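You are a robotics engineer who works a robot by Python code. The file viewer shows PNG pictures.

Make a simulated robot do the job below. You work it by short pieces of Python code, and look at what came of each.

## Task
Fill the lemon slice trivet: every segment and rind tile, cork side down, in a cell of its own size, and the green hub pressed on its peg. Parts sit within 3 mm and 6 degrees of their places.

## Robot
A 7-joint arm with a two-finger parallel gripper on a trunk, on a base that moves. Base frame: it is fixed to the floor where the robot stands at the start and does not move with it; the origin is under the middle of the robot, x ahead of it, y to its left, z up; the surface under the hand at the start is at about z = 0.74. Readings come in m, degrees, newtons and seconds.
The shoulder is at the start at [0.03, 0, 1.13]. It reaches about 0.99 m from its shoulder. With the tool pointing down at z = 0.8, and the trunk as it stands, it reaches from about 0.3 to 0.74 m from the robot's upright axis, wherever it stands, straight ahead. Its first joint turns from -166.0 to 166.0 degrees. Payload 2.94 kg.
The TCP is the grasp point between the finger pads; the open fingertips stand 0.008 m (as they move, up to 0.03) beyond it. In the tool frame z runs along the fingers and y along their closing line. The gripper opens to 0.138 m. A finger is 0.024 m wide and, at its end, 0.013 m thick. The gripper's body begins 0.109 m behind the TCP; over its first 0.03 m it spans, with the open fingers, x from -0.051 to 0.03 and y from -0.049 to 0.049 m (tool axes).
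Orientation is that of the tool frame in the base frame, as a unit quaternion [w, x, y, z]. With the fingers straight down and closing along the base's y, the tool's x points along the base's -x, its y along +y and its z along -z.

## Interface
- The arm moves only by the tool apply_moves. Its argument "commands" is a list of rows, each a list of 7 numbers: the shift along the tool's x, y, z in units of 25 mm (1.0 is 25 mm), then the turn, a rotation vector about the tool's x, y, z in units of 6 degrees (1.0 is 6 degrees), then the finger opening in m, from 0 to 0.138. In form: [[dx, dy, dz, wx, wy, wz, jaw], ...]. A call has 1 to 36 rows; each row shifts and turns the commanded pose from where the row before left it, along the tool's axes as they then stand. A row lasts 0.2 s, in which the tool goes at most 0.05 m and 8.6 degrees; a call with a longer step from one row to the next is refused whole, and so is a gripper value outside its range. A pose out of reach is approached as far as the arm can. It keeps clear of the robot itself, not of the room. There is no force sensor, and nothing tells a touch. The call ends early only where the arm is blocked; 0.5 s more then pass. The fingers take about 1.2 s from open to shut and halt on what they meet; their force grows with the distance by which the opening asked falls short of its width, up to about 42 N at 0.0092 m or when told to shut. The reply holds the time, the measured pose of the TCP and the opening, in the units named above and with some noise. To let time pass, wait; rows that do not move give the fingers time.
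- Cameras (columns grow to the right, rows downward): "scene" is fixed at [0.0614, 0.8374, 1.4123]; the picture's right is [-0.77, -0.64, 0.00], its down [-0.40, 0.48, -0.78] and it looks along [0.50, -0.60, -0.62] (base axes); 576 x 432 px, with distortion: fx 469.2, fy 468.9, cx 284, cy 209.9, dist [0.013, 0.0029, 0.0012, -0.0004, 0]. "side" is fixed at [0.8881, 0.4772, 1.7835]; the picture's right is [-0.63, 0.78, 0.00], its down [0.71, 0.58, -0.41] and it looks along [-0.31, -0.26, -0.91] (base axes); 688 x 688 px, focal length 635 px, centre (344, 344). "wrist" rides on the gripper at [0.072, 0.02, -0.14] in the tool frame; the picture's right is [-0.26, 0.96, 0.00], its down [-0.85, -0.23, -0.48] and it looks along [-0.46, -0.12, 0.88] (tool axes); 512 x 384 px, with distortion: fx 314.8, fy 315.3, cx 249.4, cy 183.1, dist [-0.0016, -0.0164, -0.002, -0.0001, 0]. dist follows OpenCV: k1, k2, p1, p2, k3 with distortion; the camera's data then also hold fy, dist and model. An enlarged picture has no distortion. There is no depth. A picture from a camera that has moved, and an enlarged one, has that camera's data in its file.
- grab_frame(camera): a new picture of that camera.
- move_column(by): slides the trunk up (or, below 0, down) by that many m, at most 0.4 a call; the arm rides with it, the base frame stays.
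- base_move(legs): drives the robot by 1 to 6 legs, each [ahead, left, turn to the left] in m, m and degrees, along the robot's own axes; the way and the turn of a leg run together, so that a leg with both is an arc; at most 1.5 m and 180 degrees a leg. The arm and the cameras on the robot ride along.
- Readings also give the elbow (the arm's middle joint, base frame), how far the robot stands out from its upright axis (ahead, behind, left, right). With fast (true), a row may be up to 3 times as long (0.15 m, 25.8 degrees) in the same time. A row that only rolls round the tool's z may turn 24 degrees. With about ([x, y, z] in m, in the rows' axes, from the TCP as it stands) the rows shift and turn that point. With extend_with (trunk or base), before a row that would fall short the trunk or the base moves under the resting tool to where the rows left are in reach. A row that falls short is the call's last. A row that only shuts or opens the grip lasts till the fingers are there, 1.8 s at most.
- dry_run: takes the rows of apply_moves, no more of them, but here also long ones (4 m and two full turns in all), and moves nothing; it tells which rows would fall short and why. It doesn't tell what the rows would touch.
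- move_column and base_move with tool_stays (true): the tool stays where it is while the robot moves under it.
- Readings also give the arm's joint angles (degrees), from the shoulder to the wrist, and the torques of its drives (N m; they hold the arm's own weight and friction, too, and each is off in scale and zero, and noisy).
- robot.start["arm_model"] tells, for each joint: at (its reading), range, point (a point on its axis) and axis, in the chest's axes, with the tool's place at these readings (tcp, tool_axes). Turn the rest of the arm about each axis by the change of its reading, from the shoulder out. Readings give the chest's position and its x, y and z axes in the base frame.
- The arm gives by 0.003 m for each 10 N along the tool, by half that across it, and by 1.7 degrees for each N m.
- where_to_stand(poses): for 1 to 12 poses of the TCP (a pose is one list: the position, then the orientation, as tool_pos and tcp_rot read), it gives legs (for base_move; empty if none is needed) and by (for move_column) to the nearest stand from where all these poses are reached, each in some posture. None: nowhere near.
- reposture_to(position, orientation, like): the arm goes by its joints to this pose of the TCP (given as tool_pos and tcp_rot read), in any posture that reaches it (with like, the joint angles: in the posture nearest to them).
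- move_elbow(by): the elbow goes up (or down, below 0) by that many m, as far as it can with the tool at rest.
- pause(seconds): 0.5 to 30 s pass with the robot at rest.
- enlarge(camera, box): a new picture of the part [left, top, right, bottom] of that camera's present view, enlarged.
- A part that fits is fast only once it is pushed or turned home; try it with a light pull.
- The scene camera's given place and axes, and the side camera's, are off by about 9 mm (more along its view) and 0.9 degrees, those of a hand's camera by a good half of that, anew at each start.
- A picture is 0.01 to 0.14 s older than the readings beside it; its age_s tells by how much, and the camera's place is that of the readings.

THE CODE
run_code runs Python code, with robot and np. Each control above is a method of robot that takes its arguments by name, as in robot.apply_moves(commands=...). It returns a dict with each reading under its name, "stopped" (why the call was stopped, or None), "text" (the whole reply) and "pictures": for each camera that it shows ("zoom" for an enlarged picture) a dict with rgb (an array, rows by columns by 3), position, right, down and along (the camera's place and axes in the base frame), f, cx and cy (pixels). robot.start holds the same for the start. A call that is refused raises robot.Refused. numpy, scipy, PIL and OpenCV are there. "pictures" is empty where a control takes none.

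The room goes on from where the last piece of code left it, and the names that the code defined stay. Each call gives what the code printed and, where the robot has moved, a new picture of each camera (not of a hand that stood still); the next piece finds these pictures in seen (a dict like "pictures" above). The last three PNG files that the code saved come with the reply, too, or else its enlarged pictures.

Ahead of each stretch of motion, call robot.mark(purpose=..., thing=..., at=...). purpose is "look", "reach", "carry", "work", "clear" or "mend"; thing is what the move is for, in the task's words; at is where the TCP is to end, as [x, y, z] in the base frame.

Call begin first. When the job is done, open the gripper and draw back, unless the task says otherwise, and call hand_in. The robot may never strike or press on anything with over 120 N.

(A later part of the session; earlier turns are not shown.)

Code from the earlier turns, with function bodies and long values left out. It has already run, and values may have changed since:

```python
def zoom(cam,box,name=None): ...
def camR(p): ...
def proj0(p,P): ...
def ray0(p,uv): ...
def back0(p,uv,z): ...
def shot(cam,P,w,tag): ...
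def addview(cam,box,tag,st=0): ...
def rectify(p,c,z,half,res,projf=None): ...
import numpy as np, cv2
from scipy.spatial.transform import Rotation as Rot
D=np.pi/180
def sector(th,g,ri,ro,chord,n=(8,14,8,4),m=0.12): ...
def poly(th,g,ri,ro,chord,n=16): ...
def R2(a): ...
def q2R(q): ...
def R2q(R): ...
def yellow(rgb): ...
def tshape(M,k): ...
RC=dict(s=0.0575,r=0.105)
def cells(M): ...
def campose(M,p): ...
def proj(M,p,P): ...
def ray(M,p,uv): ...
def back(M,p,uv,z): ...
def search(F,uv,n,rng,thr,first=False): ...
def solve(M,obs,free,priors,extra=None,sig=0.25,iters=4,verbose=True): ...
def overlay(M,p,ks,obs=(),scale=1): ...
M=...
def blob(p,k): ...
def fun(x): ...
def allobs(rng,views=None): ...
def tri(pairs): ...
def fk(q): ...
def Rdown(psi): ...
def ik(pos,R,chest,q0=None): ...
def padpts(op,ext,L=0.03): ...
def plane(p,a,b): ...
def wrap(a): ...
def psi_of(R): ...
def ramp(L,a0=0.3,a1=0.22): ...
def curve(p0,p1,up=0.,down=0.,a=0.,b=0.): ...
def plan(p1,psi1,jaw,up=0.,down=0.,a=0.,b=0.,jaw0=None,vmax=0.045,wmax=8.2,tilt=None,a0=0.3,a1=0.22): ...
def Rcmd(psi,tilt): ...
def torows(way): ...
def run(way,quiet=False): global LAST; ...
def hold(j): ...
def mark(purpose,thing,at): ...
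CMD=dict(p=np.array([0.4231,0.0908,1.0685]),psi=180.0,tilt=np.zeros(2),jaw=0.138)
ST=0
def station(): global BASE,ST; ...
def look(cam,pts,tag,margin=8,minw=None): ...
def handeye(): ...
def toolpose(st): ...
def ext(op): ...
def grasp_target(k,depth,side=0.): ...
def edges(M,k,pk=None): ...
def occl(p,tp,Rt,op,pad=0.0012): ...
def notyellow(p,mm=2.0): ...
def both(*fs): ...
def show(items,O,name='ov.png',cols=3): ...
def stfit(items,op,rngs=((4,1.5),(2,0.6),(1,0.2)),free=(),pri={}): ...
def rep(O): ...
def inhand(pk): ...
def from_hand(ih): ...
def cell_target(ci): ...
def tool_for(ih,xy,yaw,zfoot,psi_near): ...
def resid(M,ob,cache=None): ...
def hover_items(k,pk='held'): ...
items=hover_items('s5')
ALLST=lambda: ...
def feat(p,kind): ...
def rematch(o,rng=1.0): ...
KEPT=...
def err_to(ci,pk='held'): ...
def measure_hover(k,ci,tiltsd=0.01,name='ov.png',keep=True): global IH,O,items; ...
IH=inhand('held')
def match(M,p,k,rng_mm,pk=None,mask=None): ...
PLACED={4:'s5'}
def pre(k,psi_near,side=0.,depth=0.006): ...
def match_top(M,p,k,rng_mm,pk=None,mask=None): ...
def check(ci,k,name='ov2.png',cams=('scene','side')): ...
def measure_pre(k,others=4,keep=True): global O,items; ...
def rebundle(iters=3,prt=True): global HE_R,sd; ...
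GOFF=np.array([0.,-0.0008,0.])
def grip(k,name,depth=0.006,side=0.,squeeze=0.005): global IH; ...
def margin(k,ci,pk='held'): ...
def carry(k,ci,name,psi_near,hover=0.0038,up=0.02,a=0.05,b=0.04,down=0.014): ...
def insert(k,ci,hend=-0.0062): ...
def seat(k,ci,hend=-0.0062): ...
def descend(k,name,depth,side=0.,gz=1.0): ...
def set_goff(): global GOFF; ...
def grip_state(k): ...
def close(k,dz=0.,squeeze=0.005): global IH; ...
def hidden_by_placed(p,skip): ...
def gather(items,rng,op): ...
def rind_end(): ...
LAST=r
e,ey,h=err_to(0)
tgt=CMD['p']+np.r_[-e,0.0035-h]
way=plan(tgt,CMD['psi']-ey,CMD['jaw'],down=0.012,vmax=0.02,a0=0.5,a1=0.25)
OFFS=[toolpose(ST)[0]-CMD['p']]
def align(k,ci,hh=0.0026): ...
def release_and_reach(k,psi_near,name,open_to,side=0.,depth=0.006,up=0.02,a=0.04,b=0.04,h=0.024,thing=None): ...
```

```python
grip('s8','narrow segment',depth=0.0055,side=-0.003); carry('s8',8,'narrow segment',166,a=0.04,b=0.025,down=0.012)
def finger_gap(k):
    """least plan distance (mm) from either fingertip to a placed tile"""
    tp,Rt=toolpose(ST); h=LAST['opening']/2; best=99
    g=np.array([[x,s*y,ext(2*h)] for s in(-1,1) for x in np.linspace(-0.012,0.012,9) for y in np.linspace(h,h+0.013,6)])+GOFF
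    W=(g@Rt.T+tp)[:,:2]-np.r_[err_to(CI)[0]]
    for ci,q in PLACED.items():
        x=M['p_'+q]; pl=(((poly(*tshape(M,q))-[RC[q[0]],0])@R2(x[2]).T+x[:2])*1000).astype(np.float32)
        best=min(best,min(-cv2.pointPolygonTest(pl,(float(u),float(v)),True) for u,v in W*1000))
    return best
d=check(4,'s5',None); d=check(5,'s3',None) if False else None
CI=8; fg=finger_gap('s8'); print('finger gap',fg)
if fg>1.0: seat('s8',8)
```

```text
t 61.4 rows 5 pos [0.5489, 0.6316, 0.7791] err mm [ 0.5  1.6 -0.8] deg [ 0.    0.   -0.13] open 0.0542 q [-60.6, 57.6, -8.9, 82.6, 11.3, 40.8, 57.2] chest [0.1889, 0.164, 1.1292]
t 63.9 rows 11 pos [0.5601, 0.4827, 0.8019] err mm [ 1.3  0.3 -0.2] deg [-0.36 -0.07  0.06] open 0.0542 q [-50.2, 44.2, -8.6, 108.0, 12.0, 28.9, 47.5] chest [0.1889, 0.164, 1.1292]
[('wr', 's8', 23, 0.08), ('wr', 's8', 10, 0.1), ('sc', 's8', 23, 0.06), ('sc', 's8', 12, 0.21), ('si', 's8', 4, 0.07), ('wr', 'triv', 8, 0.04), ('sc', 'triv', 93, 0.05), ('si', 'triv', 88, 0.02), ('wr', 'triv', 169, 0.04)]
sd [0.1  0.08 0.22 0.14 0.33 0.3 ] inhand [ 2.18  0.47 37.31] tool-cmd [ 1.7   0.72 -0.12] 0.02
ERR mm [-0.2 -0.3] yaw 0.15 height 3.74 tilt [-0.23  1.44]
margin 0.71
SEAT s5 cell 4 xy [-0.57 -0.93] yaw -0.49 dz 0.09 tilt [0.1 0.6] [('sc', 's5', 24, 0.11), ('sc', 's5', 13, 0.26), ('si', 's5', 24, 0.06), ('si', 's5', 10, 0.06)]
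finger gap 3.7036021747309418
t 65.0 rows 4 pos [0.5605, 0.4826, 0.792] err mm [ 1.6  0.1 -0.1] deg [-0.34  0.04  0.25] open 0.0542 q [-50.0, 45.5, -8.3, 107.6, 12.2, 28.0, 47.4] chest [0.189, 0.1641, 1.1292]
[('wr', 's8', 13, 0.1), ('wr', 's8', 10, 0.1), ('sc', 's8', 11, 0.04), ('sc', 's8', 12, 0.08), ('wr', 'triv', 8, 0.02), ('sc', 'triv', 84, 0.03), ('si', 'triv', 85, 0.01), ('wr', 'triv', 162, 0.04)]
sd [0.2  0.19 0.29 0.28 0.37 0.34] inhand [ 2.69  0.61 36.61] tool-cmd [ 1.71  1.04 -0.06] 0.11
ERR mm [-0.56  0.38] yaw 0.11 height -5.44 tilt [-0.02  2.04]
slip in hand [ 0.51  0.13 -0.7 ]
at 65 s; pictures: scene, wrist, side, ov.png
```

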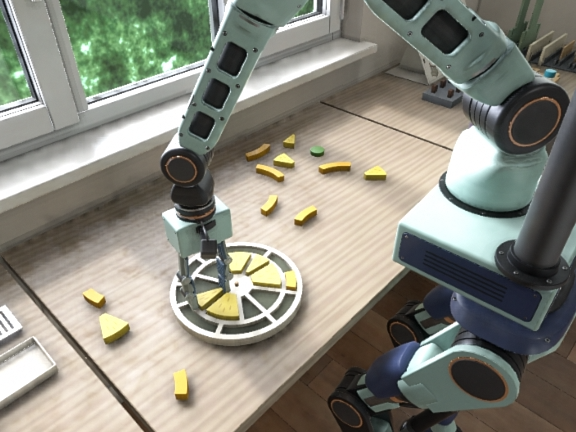

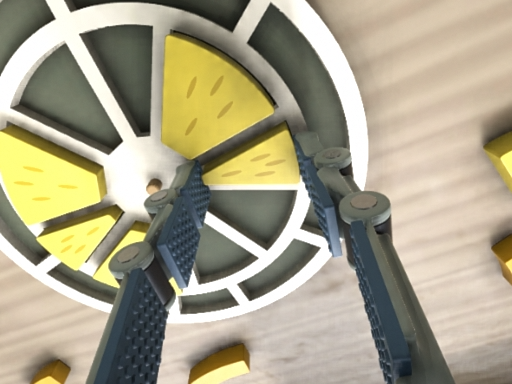

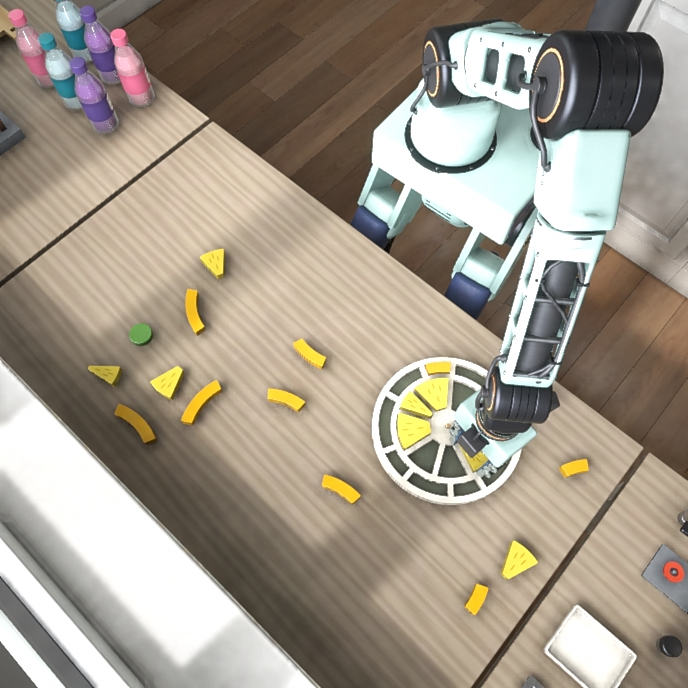

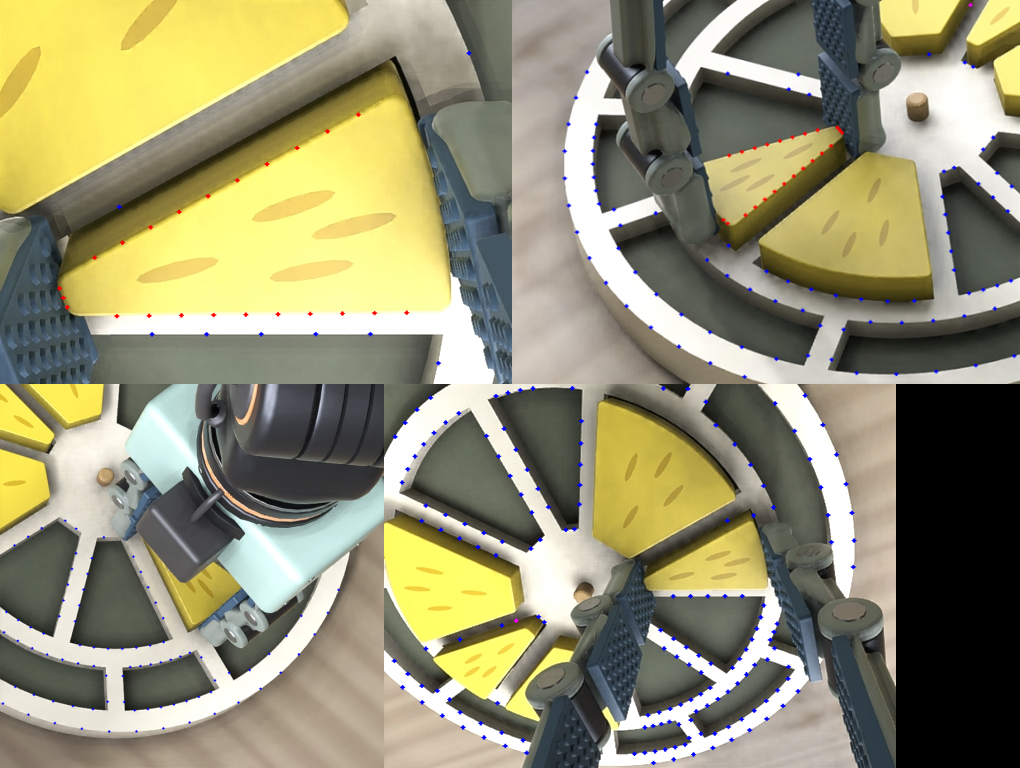

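```python
PLACED[8]='s8'
release_and_reach('s6',202,'narrow segment',0.060,side=0.003,depth=0.0055,thing='narrow segment')
measure_pre('s6'); d=check(8,'s8')
```

```text
t 69.8 rows 19 pos [0.8352, -0.0978, 0.8022] err mm [ 2.5  1.1 -1.6] deg [-0.07  0.34  0.17] open 0.068 q [23.9, 70.2, 2.5, 49.8, -2.9, 60.3, -43.8] chest [0.1889, 0.164, 1.1292]
[('wr', 's6', 31, 0.03), ('wr', 's7', 31, 0.04)] st [ 0.1 -0.7  0.9  1.2  0.4 -0.1] tool-cmd [ 1.91  0.34 -1.4 ] 0.14
SEAT s8 cell 8 xy [-0.14  0.09] yaw 0.23 dz 0.12 tilt [0.5 1.5] [('sc', 's8', 13, 0.02), ('sc', 's8', 15, 0.06), ('si', 's8', 15, 0.01)]
at 70 s; pictures: scene, wrist, side, ov.png, ov2.png
```

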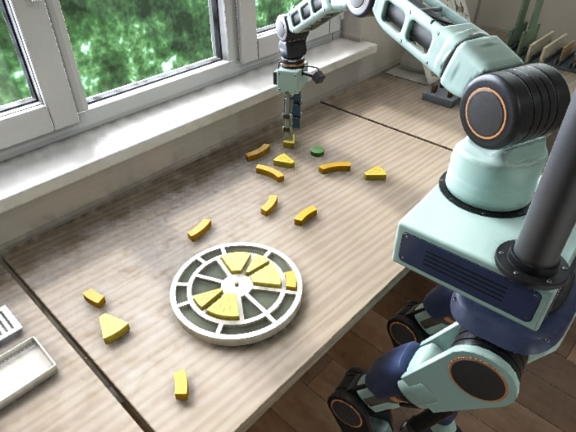

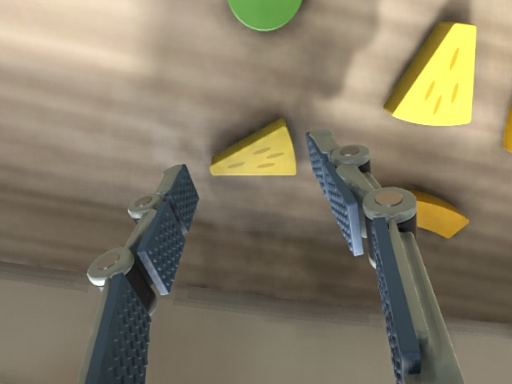

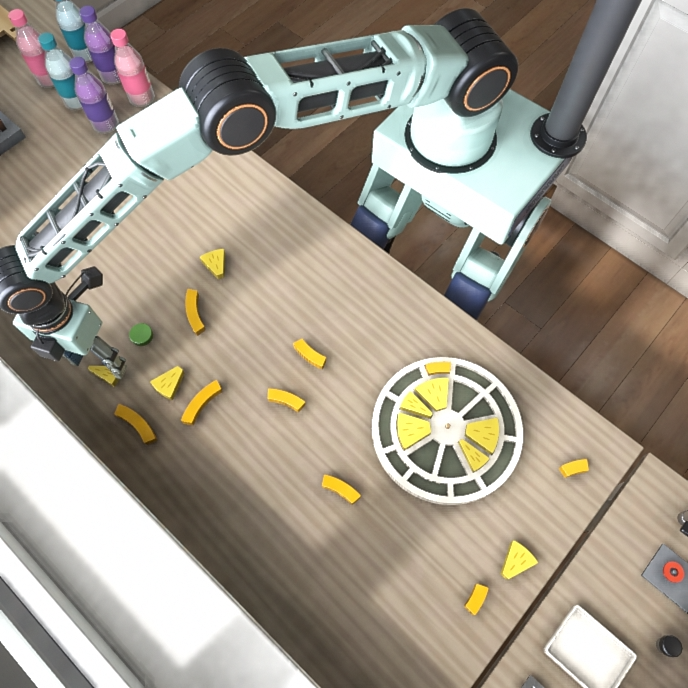

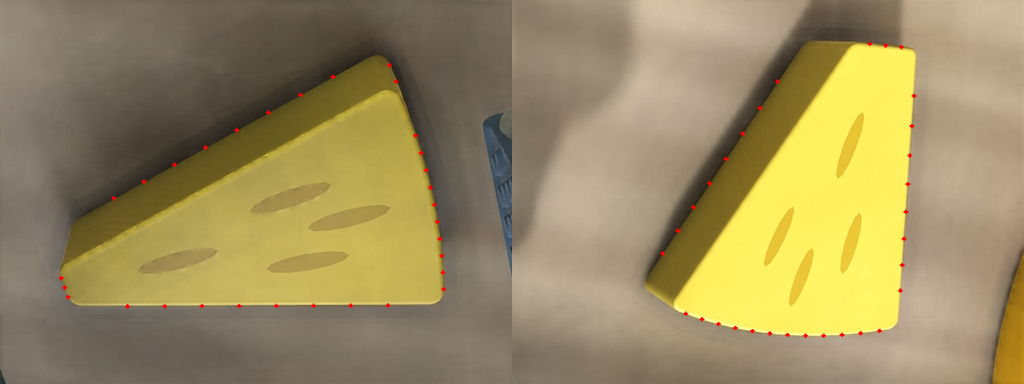

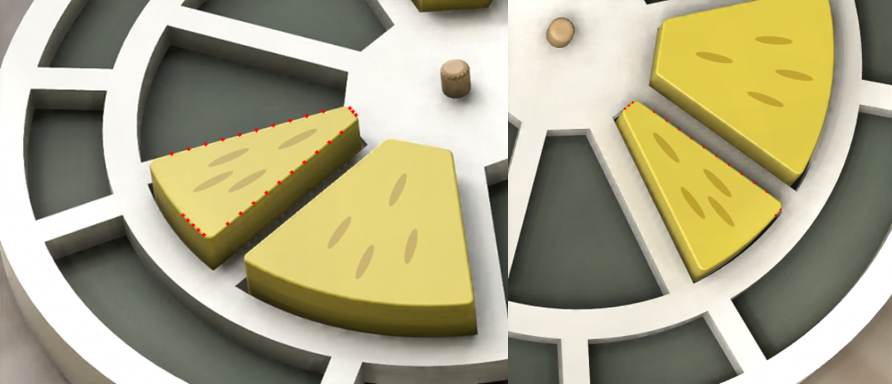

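```python
grip('s6','narrow segment',depth=0.0055,side=0.003); carry('s6',1,'narrow segment',246)
CI=1; fg=finger_gap('s6'); print('finger gap',fg)
if fg>1.0: seat('s6',1)
```

```text
t 71.5 rows 5 pos [0.8349, -0.0977, 0.7821] err mm [2.1 0.8 0.9] deg [-0.16  0.2   0.18] open 0.0544 q [23.8, 72.2, 2.4, 49.3, -3.0, 58.6, -43.6] chest [0.1889, 0.164, 1.1292]
t 76.2 rows 22 pos [0.4907, 0.4469, 0.8013] err mm [ 2.  -0.9 -0.8] deg [ 0.35  0.09 -0.04] open 0.0544 q [-39.8, 37.7, 7.0, 123.7, -12.3, 19.0, -8.7] chest [0.1889, 0.164, 1.1291]
[('wr', 's6', 22, 0.04), ('wr', 's6', 8, 0.01), ('sc', 's6', 14, 0.03), ('sc', 's6', 3, 0.46), ('si', 's6', 3, 0.01), ('wr', 'triv', 8, 0.03), ('sc', 'triv', 98, 0.06), ('si', 'triv', 52, 0.02), ('wr', 'triv', 142, 0.04)]
sd [0.12 0.09 0.19 0.14 0.31 0.41] inhand [-3.69  0.27 39.56] tool-cmd [ 2.22 -1.23  0.67] -0.14
ERR mm [ 0.4  -1.62] yaw -0.14 height 2.39 tilt [0.28 0.15]
margin -0.62
finger gap 3.5703537623485624
t 76.9 rows 2 pos [0.4897, 0.4468, 0.8023] err mm [ 1.3 -2.1  0.2] deg [ 0.25  0.03 -0.16] open 0.0544 q [-40.1, 37.8, 7.0, 123.6, -12.3, 19.1, -8.5] chest [0.1889, 0.164, 1.1291]
[('wr', 's6', 23, 0.04), ('wr', 's6', 8, 0.02), ('sc', 's6', 14, 0.03), ('sc', 's6', 3, 0.52), ('si', 's6', 3, 0.02), ('wr', 'triv', 7, 0.02), ('sc', 'triv', 96, 0.05), ('si', 'triv', 54, 0.02), ('wr', 'triv', 147, 0.06)]
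sd [0.12 0.09 0.19 0.14 0.31 0.41] inhand [-3.75  0.18 39.66] tool-cmd [ 1.7  -0.75  0.23] -0.26
ERR mm [-0.29 -0.01] yaw -0.17 height 1.86 tilt [0.29 0.19]
asked [-0.28  1.14  0.  ] got [-0.79  1.62 -0.44] margin 0.7
t 78.0 rows 4 pos [0.4907, 0.4484, 0.7939] err mm [ 2.1 -0.5 -0.2] deg [-0.1  -0.06  0.01] open 0.0544 q [-41.0, 39.1, 6.3, 123.0, -12.7, 18.4, -8.1] chest [0.1891, 0.164, 1.1291]
[('wr', 's6', 11, 0.01), ('wr', 's6', 8, 0.04), ('sc', 's6', 3, 0.05), ('wr', 'triv', 6, 0.01), ('sc', 'triv', 87, 0.06), ('si', 'triv', 55, 0.02), ('wr', 'triv', 132, 0.03)]
sd [0.22 0.26 0.38 0.38 0.49 0.54] inhand [-3.42  0.3  39.  ] tool-cmd [2.37 0.16 0.36] -0.03
ERR mm [0.37 0.45] yaw 0.2 height -5.43 tilt [0.   0.17]
slip in hand [ 0.33  0.12 -0.66]
at 78 s; pictures: scene, wrist, side, ov.png
```

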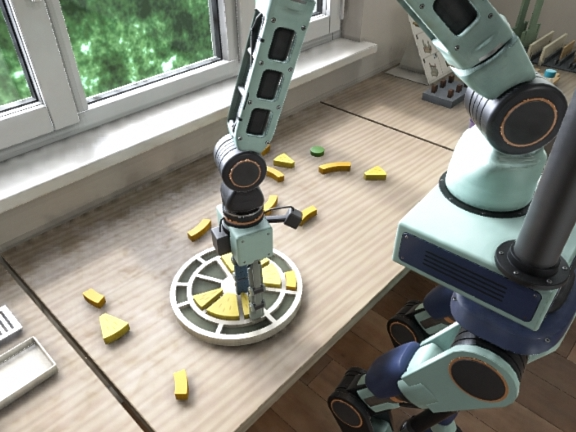

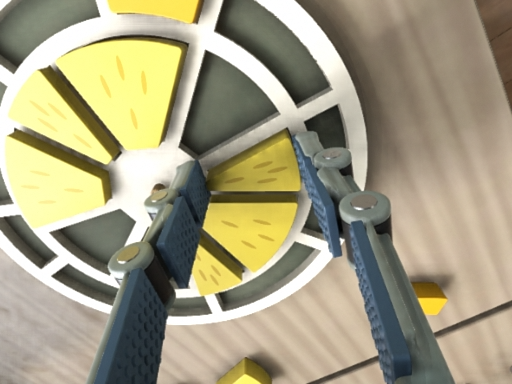

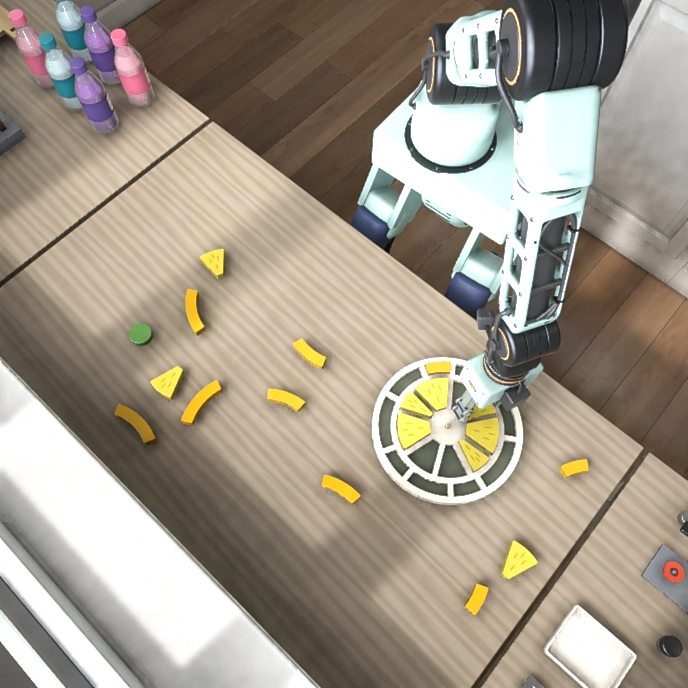

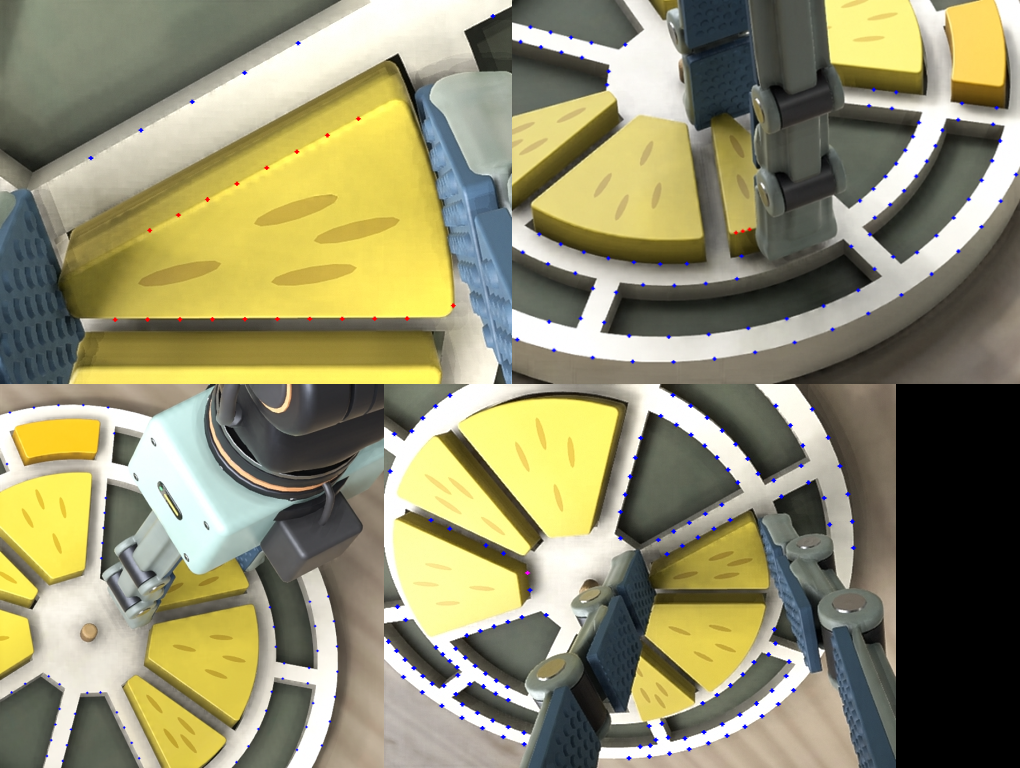

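```python
PLACED[1]='s6'
release_and_reach('s7',272,'middle segment',0.060,depth=0.0055,thing='narrow segment')
measure_pre('s7'); d=check(1,'s6')
```

```text
t 82.7 rows 17 pos [0.7757, 0.0034, 0.8049] err mm [ 1.6 -1.   1.1] deg [-0.16 -0.   -0.15] open 0.0683 q [27.4, 56.4, 18.0, 82.1, -21.6, 44.9, -93.1] chest [0.189, 0.164, 1.1297]
[('wr', 's7', 31, 0.05), ('wr', 'r5', 29, 0.28), ('wr', 'r4', 6, 0.47)] st [ 0.8  0.3  4.3  1.  -0.4 -0.4] tool-cmd [1.   0.63 1.6 ] 0.02
SEAT s6 cell 1 xy [0.37 0.94] yaw 0.1 dz 0.11 tilt [0.3 0.5] [('sc', 's6', 13, 0.02), ('sc', 's6', 14, 0.02), ('si', 's6', 24, 0.01), ('si', 's6', 3, 0.16)]
at 83 s; pictures: scene, wrist, side, ov.png, ov2.png
```

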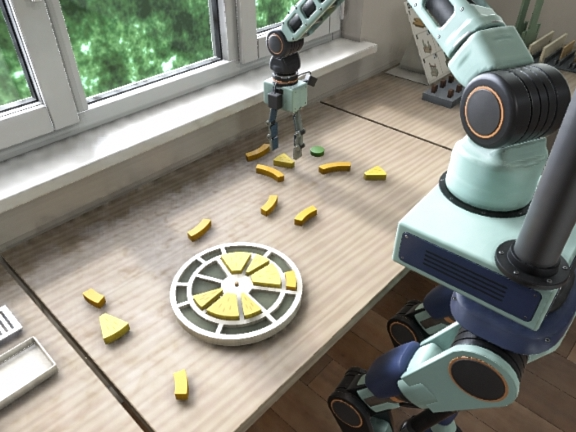

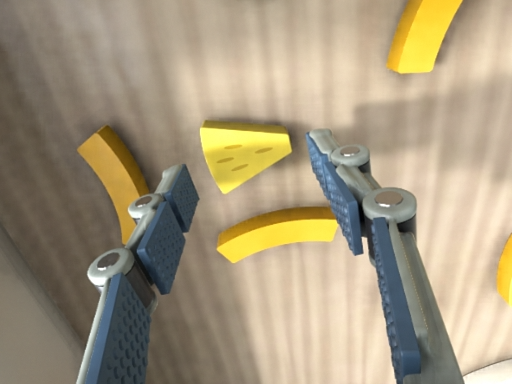

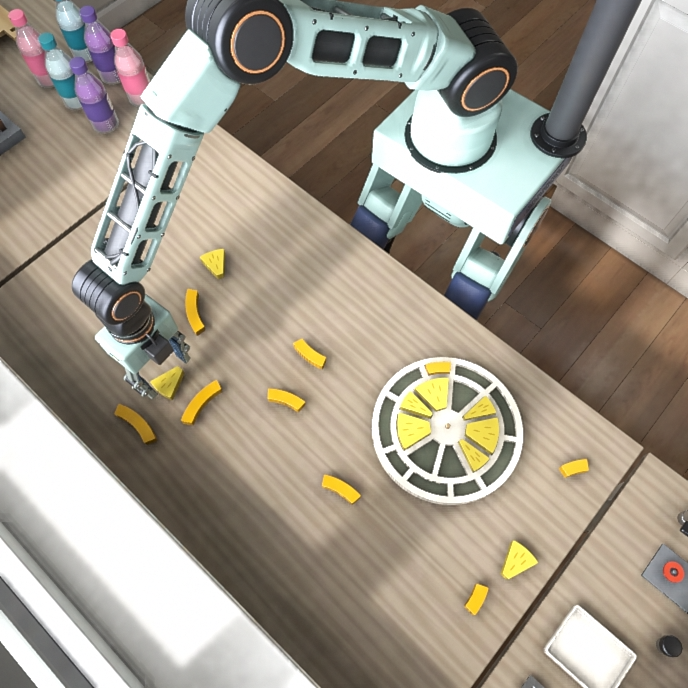

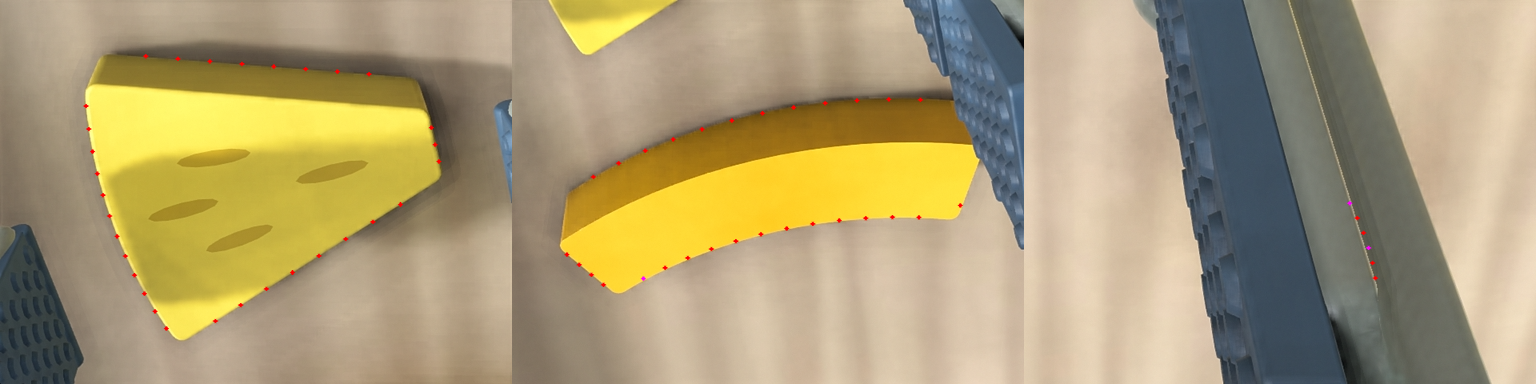

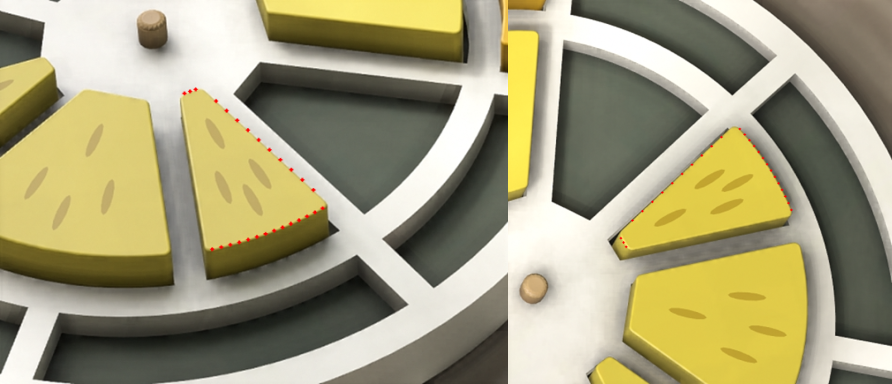

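```python
_occl0=globals().get('_occl0',occl)
def occl(p,tp,Rt,op,pad=0.0012):
    f0=_occl0(p,tp,Rt,op,pad)
    if p['cam']!='wrist': return f0
    e=ext(op); h=op/2; C=(campose(M,p)[1]-tp)@Rt
    def f(P,uv):
        o=(P-tp)@Rt; d=C-o; ok=f0(P,uv)
        for z in np.linspace(e-0.06,-0.11,14):
            q=o+d*((z-o[:,2])/d[:,2])[:,None]; yc=0.0064+(h-0.0064)*(z+0.13)/(e-0.06+0.13)
            ok&=~((abs(q[:,0])<0.015+pad)&(abs(q[:,1])>yc-0.004-pad)&(abs(q[:,1])<yc+0.024+pad))
        return ok
    return f
KEPT[:]=[o for o in KEPT if not(o['p']['st']==ST and o['k']=='r4')]
O,sd=stfit(items[:2],LAST['opening'],rngs=((1,0.2),))
def grip2(k,name,depth,side=0.):
    dep=descend(k,name,depth,side,gz=0.6); dz=dep-depth
    close(k,dz=float(np.sign(dz)*max(abs(dz)-0.0003,0.0)) if abs(dz)>0.0008 else 0.)
grip('s7','middle segment',depth=0.006); carry('s7',6,'middle segment',271)
CI=6; fg=finger_gap('s7'); print('finger gap',fg)
if fg>1.0: seat('s7',6)
```

```text
t 84.5 rows 5 pos [0.7763, 0.0027, 0.7797] err mm [ 1.3 -0.9  1.7] deg [-0.24 -0.09 -0.  ] open 0.0542 q [27.0, 59.4, 17.4, 80.9, -22.3, 43.1, -93.3] chest [0.1889, 0.1641, 1.1297]
t 88.1 rows 17 pos [0.6027, 0.4271, 0.8003] err mm [ 1.6 -1.4 -1.2] deg [-0.    0.16  0.01] open 0.0542 q [-22.8, 44.9, 14.7, 108.7, -21.4, 29.2, -38.7] chest [0.1889, 0.1641, 1.1297]
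[('wr', 's7', 26, 0.05), ('wr', 's7', 10, 0.05), ('sc', 's7', 18, 0.06), ('sc', 's7', 9, 0.32), ('si', 's7', 3, 0.08), ('wr', 'triv', 10, 0.02), ('sc', 'triv', 80, 0.04), ('si', 'triv', 100, 0.02), ('wr', 'triv', 104, 0.04)]
sd [0.08 0.09 0.19 0.09 0.26 0.28] inhand [-0.62  0.76 37.37] tool-cmd [ 1.37 -0.42 -1.65] 0.12
ERR mm [-0.59 -0.35] yaw -0.26 height 1.58 tilt [0.   0.14]
margin 0.34
finger gap 4.992831585325415
t 88.7 rows 2 pos [0.6026, 0.4266, 0.8011] err mm [ 1.1 -2.1 -0.4] deg [-0.    0.16 -0.21] open 0.0542 q [-22.8, 45.0, 14.7, 108.5, -21.4, 29.3, -38.8] chest [0.189, 0.1641, 1.1297]
[('wr', 's7', 26, 0.05), ('wr', 's7', 10, 0.04), ('sc', 's7', 18, 0.04), ('sc', 's7', 9, 0.31), ('si', 's7', 3, 0.1), ('wr', 'triv', 12, 0.03), ('sc', 'triv', 80, 0.03), ('si', 'triv', 98, 0.02), ('wr', 'triv', 109, 0.03)]
sd [0.08 0.08 0.19 0.09 0.26 0.27] inhand [-0.63  0.76 37.39] tool-cmd [ 1.77 -0.3  -1.61] -0.12
ERR mm [ 0.16 -0.01] yaw -0.29 height 1.6 tilt [-0.05  0.15]
asked [0.37 0.22 0.  ] got [0.76 0.33 0.04] margin 0.78
t 89.9 rows 4 pos [0.6021, 0.4292, 0.7935] err mm [ 0.7  0.5 -0.2] deg [-0.    0.16 -0.35] open 0.0542 q [-23.1, 45.8, 14.3, 108.3, -21.7, 28.6, -38.6] chest [0.1889, 0.164, 1.1297]
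[('wr', 's7', 18, 0.02), ('wr', 's7', 10, 0.09), ('sc', 's7', 9, 0.04), ('sc', 's7', 9, 0.05), ('wr', 'triv', 13, 0.05), ('sc', 'triv', 81, 0.03), ('si', 'triv', 96, 0.02), ('wr', 'triv', 105, 0.03)]
sd [0.1  0.11 0.23 0.12 0.27 0.3 ] inhand [-0.52  0.93 37.17] tool-cmd [ 1.91 -0.05 -0.18] -0.26
ERR mm [0.12 0.17] yaw -0.11 height -4.54 tilt [0.07 0.5 ]
slip in hand [ 0.1   0.17 -0.22]
at 90 s; pictures: scene, wrist, side, ov.png
```

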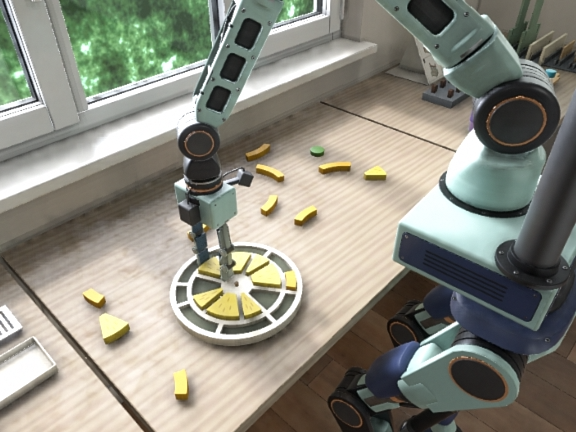

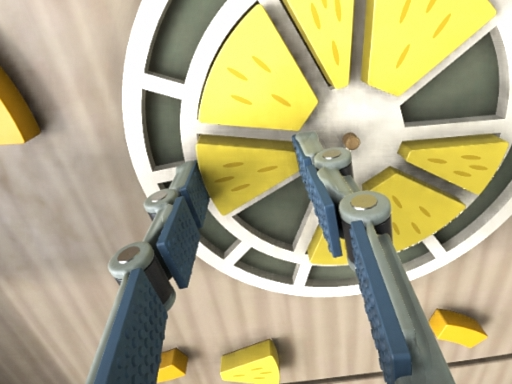

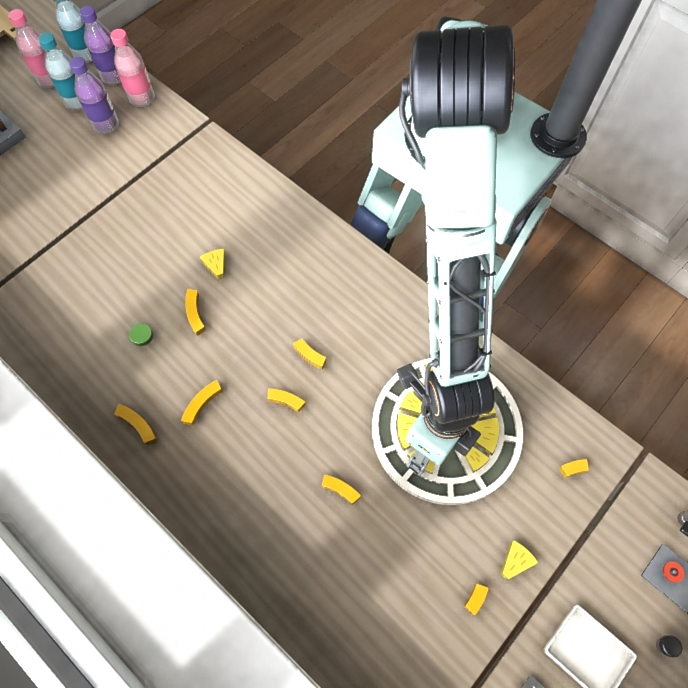

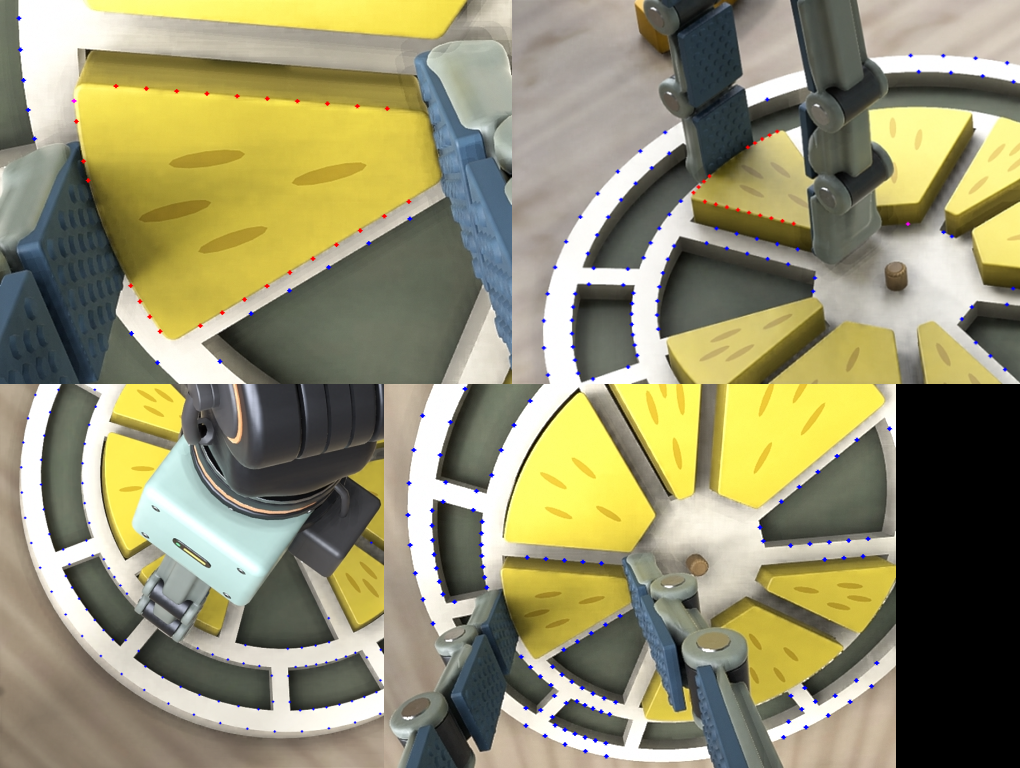

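```python
PLACED[6]='s7'
def insert(k,ci,hend=-0.0062):
    e,ey,h=err_to(ci); j=CMD['jaw']; p=CMD['p'].copy(); ps=CMD['psi']-ey*0.5
    dz=hend-h+0.7*((toolpose(ST)[0]-p)[2]-ZOFF)
    fr=(0.2,0.55,0.85,1.0) if dz<-0.006 else (0.3,0.75,1.0)
    run([(p+np.r_[-e*0.5,dz*f],ps,CMD['tilt'],j) for f in fr])
    ih0=IH[0].copy(); measure_hover(k,ci); OFFS.append(toolpose(ST)[0]-CMD['p']); print('slip in hand',((IH[0]-ih0)*1e3).round(2))
ZOFF=-0.0002
def seat(k,ci,hend=-0.0062):
    m=margin(k,ci)
    if m<(0.45 if err_to(ci)[2]>0.0025 else 0.25): align(k,ci); m=margin(k,ci)
    if m<0.15: print('NOT INSERTED'); return False
    insert(k,ci,hend); return True
release_and_reach('s9',265,'middle segment',0.060,depth=0.006,thing='middle segment')
measure_pre('s9'); d=check(6,'s7')
```

```text
t 93.1 rows 10 pos [0.6552, 0.636, 0.8019] err mm [ 1.3  0.5 -1.4] deg [-0.17 -0.15  0.04] open 0.068 q [-39.7, 65.8, 15.4, 61.2, -17.5, 55.1, -28.5] chest [0.189, 0.1641, 1.1297]
[('wr', 's9', 31, 0.07), ('wr', 'r9', 32, 0.03)] st [ 0.3  0.3 -1.  -0.2  0.3  0.2] tool-cmd [ 1.54  1.22 -0.65] -0.02
SEAT s7 cell 6 xy [0.3  0.64] yaw -0.25 dz 0.03 tilt [0.1 0.7] [('sc', 's7', 24, 0.04), ('sc', 's7', 13, 0.06), ('si', 's7', 23, 0.02)]
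at 93 s; pictures: scene, wrist, side, ov.png, ov2.png
```

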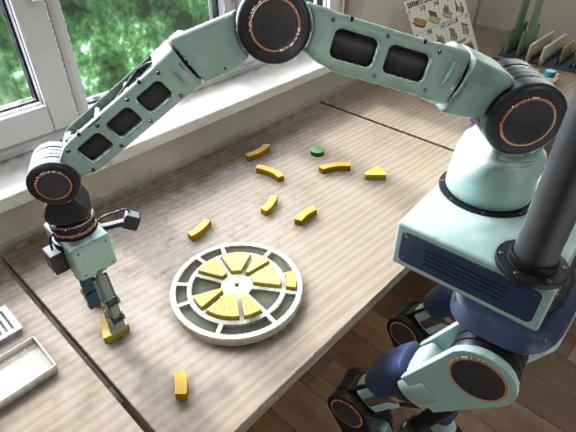

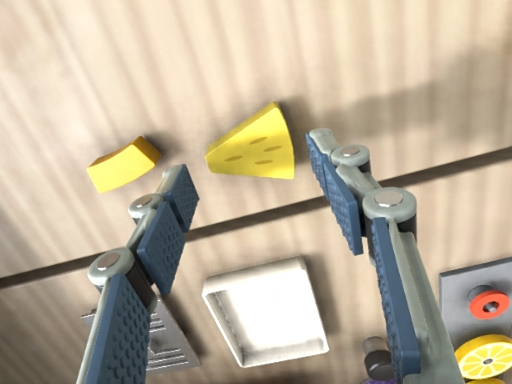

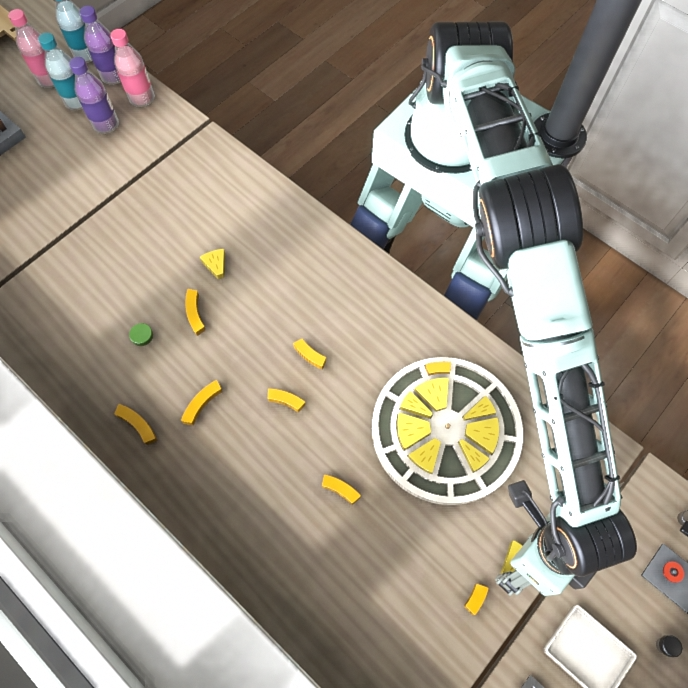

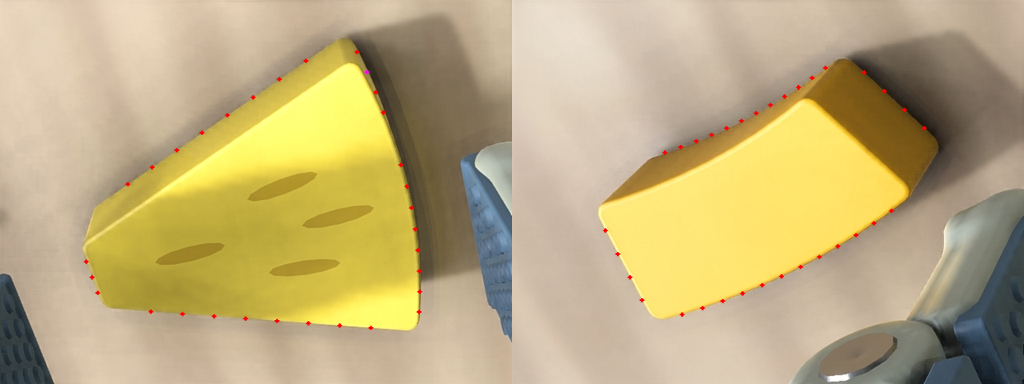

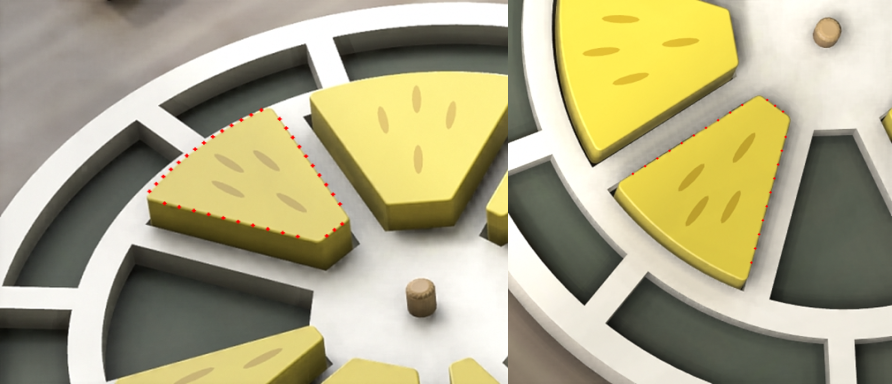

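```python
grip('s9','middle segment',depth=0.006); carry('s9',7,'middle segment',131,up=0.022,a=0.04,b=0.025,down=0.016)
CI=7; fg=finger_gap('s9'); print('finger gap',fg)
if fg>1.0: seat('s9',7)
```

```text
t 94.8 rows 5 pos [0.6553, 0.635, 0.7789] err mm [ 1.1  1.  -1.1] deg [-0.09 -0.24  0.02] open 0.0543 q [-39.8, 68.1, 15.1, 60.7, -17.8, 53.3, -28.4] chest [0.1889, 0.1641, 1.1296]
t 99.7 rows 23 pos [0.585, 0.4672, 0.8017] err mm [-0.7  1.  -0.5] deg [0.   0.   0.01] open 0.0543 q [-49.7, 45.3, -12.8, 106.4, 18.3, 30.2, 73.7] chest [0.189, 0.164, 1.1297]
TRIVET MOVED [0.02 0.   0.  ] [-0.41 -0.  ]
[('wr', 's9', 24, 0.1), ('wr', 's9', 10, 0.08), ('sc', 's9', 26, 0.1), ('sc', 's9', 10, 0.24), ('si', 's9', 3, 0.13), ('wr', 'triv', 4, 0.01), ('sc', 'triv', 58, 0.04), ('si', 'triv', 64, 0.02), ('wr', 'triv', 104, 0.07)]
sd [0.11 0.14 0.22 0.17 0.34 0.26] inhand [-0.1   0.53 36.49] tool-cmd [ 0.06  0.7  -0.22] 0.11
ERR mm [-2.26  1.55] yaw 0.64 height 4.64 tilt [0.87 0.43]
margin -2.06
finger gap 2.1514664835705233
t 100.3 rows 2 pos [0.589, 0.4653, 0.8003] err mm [ 1.5  0.4 -0.3] deg [0.05 0.1  0.09] open 0.0543 q [-49.4, 45.6, -12.8, 106.2, 18.5, 30.2, 73.7] chest [0.189, 0.164, 1.1297]
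[('wr', 's9', 24, 0.05), ('wr', 's9', 10, 0.05), ('sc', 's9', 26, 0.07), ('sc', 's9', 10, 0.16), ('si', 's9', 3, 0.04), ('wr', 'triv', 8, 0.37), ('sc', 'triv', 59, 0.05), ('si', 'triv', 62, 0.03), ('wr', 'triv', 106, 0.09)]
sd [0.1  0.13 0.21 0.16 0.31 0.26] inhand [-3.000e-02  5.500e-01  3.664e+01] tool-cmd [ 0.65  0.6  -0.31] 0.07
ERR mm [0.1  0.23] yaw 0.27 height 2.77 tilt [1.32 0.5 ]
asked [ 1.85 -1.27 -1.63] got [ 2.43 -1.37 -1.73] margin 0.75
t 101.5 rows 4 pos [0.5886, 0.465, 0.7907] err mm [ 1.1  0.2 -0.9] deg [ 0.    0.   -0.28] open 0.0543 q [-49.3, 46.8, -12.5, 106.0, 19.0, 29.3, 73.9] chest [0.1889, 0.164, 1.1297]
TRIVET MOVED [-0.03  0.01  0.  ] [-0.55 -0.01]
[('wr', 's9', 10, 0.03), ('wr', 's9', 10, 0.09), ('sc', 's9', 16, 0.03), ('sc', 's9', 10, 0.11), ('wr', 'triv', 4, 0.01), ('sc', 'triv', 64, 0.04), ('si', 'triv', 61, 0.02), ('wr', 'triv', 92, 0.07)]
sd [0.21 0.17 0.23 0.25 0.33 0.27] inhand [ 0.07  0.48 36.27] tool-cmd [-0.18  0.76 -0.68] -0.32
ERR mm [-1.2   0.67] yaw 0.03 height -6.27 tilt [1.29 0.46]
slip in hand [ 0.1  -0.07 -0.37]
at 101 s; pictures: scene, wrist, side, ov.png
```

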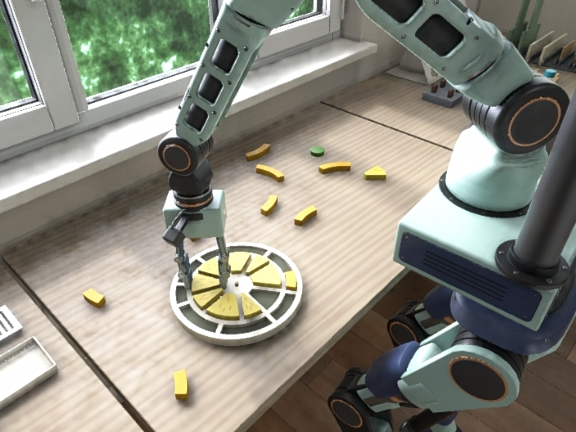

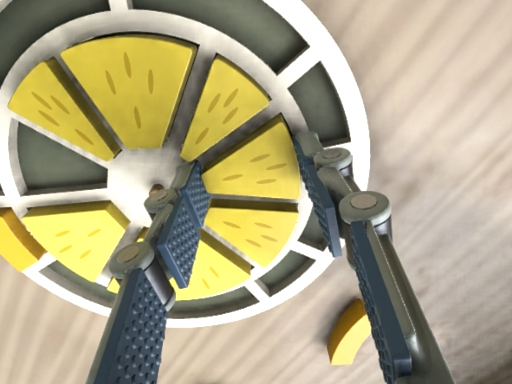

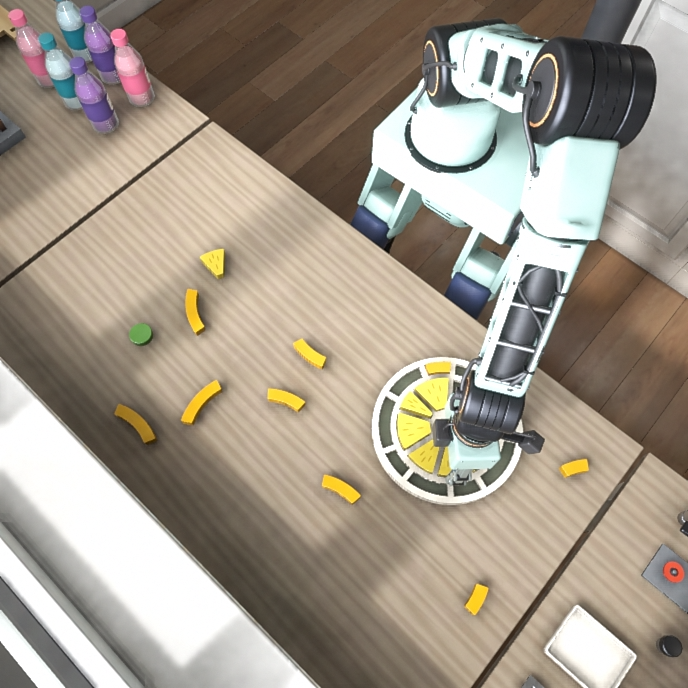

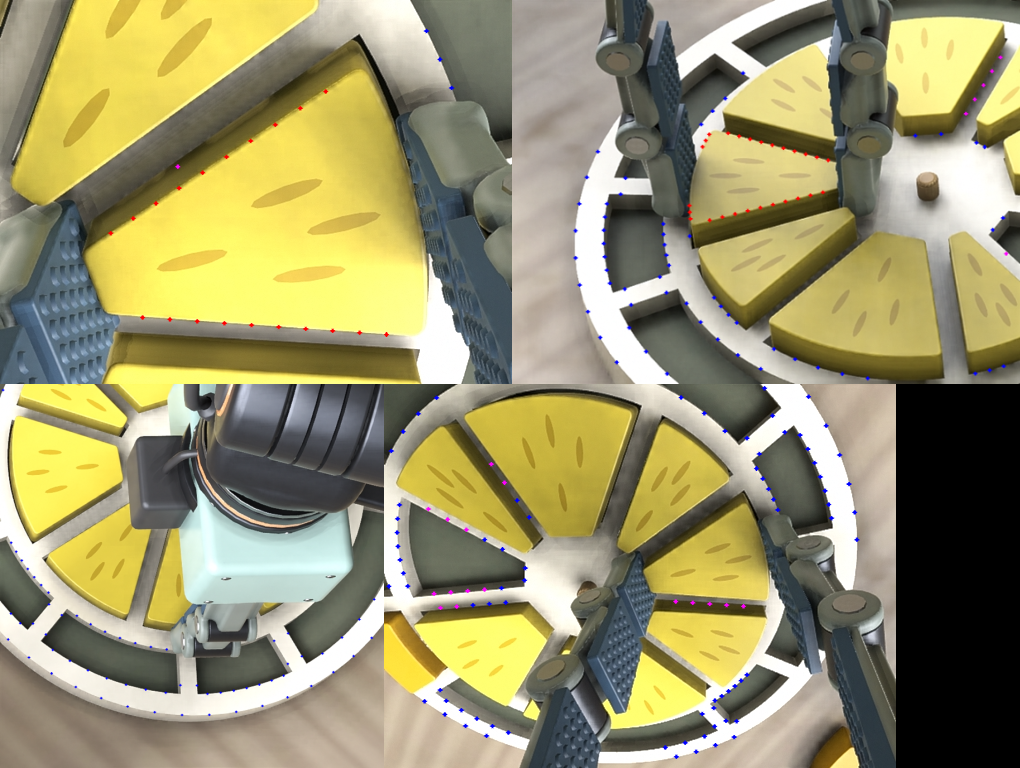

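```python
PLACED[7]='s9'
M['tyaw'][0]=M['tyaw'][1]-0.0001
CELL_OF=np.concatenate([np.full(len(sector(*sh,n=(5,7,5,2) if typ=='s' else (2,7,2,2),m=0.2)[0]),i) for i,(typ,th,a,sh) in enumerate(cells(M))]+[np.full(60,-1)])
CUR=None
def gather(items,rng,op):
    tp,Rt=toolpose(ST); O=[]
    for p,k,pk in items:
        m=occl(p,tp,Rt,op)
        if k=='triv': m=both(m,notyellow(p),hidden_by_placed(p,k),lambda P,uv: ~np.isin(CELL_OF,list(PLACED)+[CUR if CUR is not None else 99]))
        elif pk is not None: m=both(m,hidden_by_placed(p,k))
        o=match(M,p,k,rng,pk,m)
        if o: O.append(o)
        if pk is not None and rng<2:
            o=match_top(M,p,k,rng,pk,m)
            if o: O.append(o)
    return O
def measure_hover(k,ci,tiltsd=0.01,name='ov.png',keep=True):
    global IH,O,items,CUR
    CUR=ci; g=station(); op=LAST['opening']; M['held']=from_hand(IH)
    items=hover_items(k)
    p=look('wrist',np.r_[M['tc'][:2]*0.6+M['held'][:2]*0.4,M['tc'][2]],'triv',minw=512)
    if p: items.append((p,'triv',None))
    Ot,sd=stfit([i for i in items if i[1]=='triv' and i[0]['cam']=='wrist'],op)
    Of=gather([i for i in items if i[1]=='triv' and i[0]['cam']!='wrist'],1.5,op)
    tc0=M['tc'].copy(); ty0=M['tyaw'].copy()
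    solve(M,Of,['tc','tyaw'],{'tc':(tc0,[0.002,0.002,1e-6]),'tyaw':(ty0,0.005)},extra=lambda M:np.array([(M['tyaw'][0]-M['tyaw'][1]-ty0[0]+ty0[1])/1e-5]),sig=0.2,verbose=False)
    dt=(M['tc']-tc0)*1e3; dy=(M['tyaw']-ty0)/D
    if np.linalg.norm(dt)<0.25 and abs(dy).max()<0.2: M['tc'][:]=tc0; M['tyaw'][:]=ty0
    else: print('TRIVET MOVED',dt.round(2),dy.round(2)); keep=False
    Ot,sd=stfit([i for i in items if i[1]=='triv' and i[0]['cam']=='wrist'],op,rngs=((1.5,0.4),(1,0.2)))
    M['held']=from_hand(IH); h0=M['held'].copy()
    O,sd=stfit(items,op,free=['held'],pri={'held':(h0,[0.002,0.002,0.03,0.001,tiltsd,tiltsd])},rngs=((3,1.0),(1.5,0.4),(1,0.2)))
    IH=inhand('held'); tp,Rt=toolpose(ST)
    print(rep(O)); print('sd',(sd['held']*[1e3,1e3,1/D,1e3,1/D,1/D]).round(2),'inhand',(IH[0]*1e3).round(2).tolist(),'tool-cmd',((tp-CMD['p'])*1e3).round(2),round(wrap(psi_of(Rt)-CMD['psi']),2))
    if ci is not None:
        e,ey,h=err_to(ci); print('ERR mm',(e*1e3).round(2),'yaw',round(ey,2),'height',round(h*1e3,2),'tilt',(M['held'][4:]/D).round(2))
    show(items[:3]+items[-1:],O,name,cols=2)
print(M['tyaw'],M['tc'])
release_and_reach('s2',151,'middle segment',0.060,depth=0.006,thing='middle segment')
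measure_pre('s2'); d=check(7,'s9')
```

```text
[-0.00352276 -0.00342276] [0.5444218  0.42819469 0.76088167]
t 106.0 rows 18 pos [0.5543, -0.093, 0.8026] err mm [ 0.4  1.7 -0.7] deg [ 0.    0.   -0.24] open 0.0679 q [35.1, 39.7, -2.8, 117.8, 5.1, 22.6, -12.9] chest [0.1889, 0.1641, 1.1297]
[('wr', 's2', 31, 0.03)] st [ 0.2 -0.1  0.1  0.6 -0.4 -0.2] tool-cmd [-0.92  1.46  1.  ] -0.21
SEAT s9 cell 7 xy [-0.41 -0.18] yaw -0.84 dz 0.05 tilt [0.8 0.7] [('sc', 's9', 24, 0.05), ('sc', 's9', 10, 0.05), ('si', 's9', 13, 0.01)]
at 106 s; pictures: scene, wrist, side, ov.png, ov2.png
```

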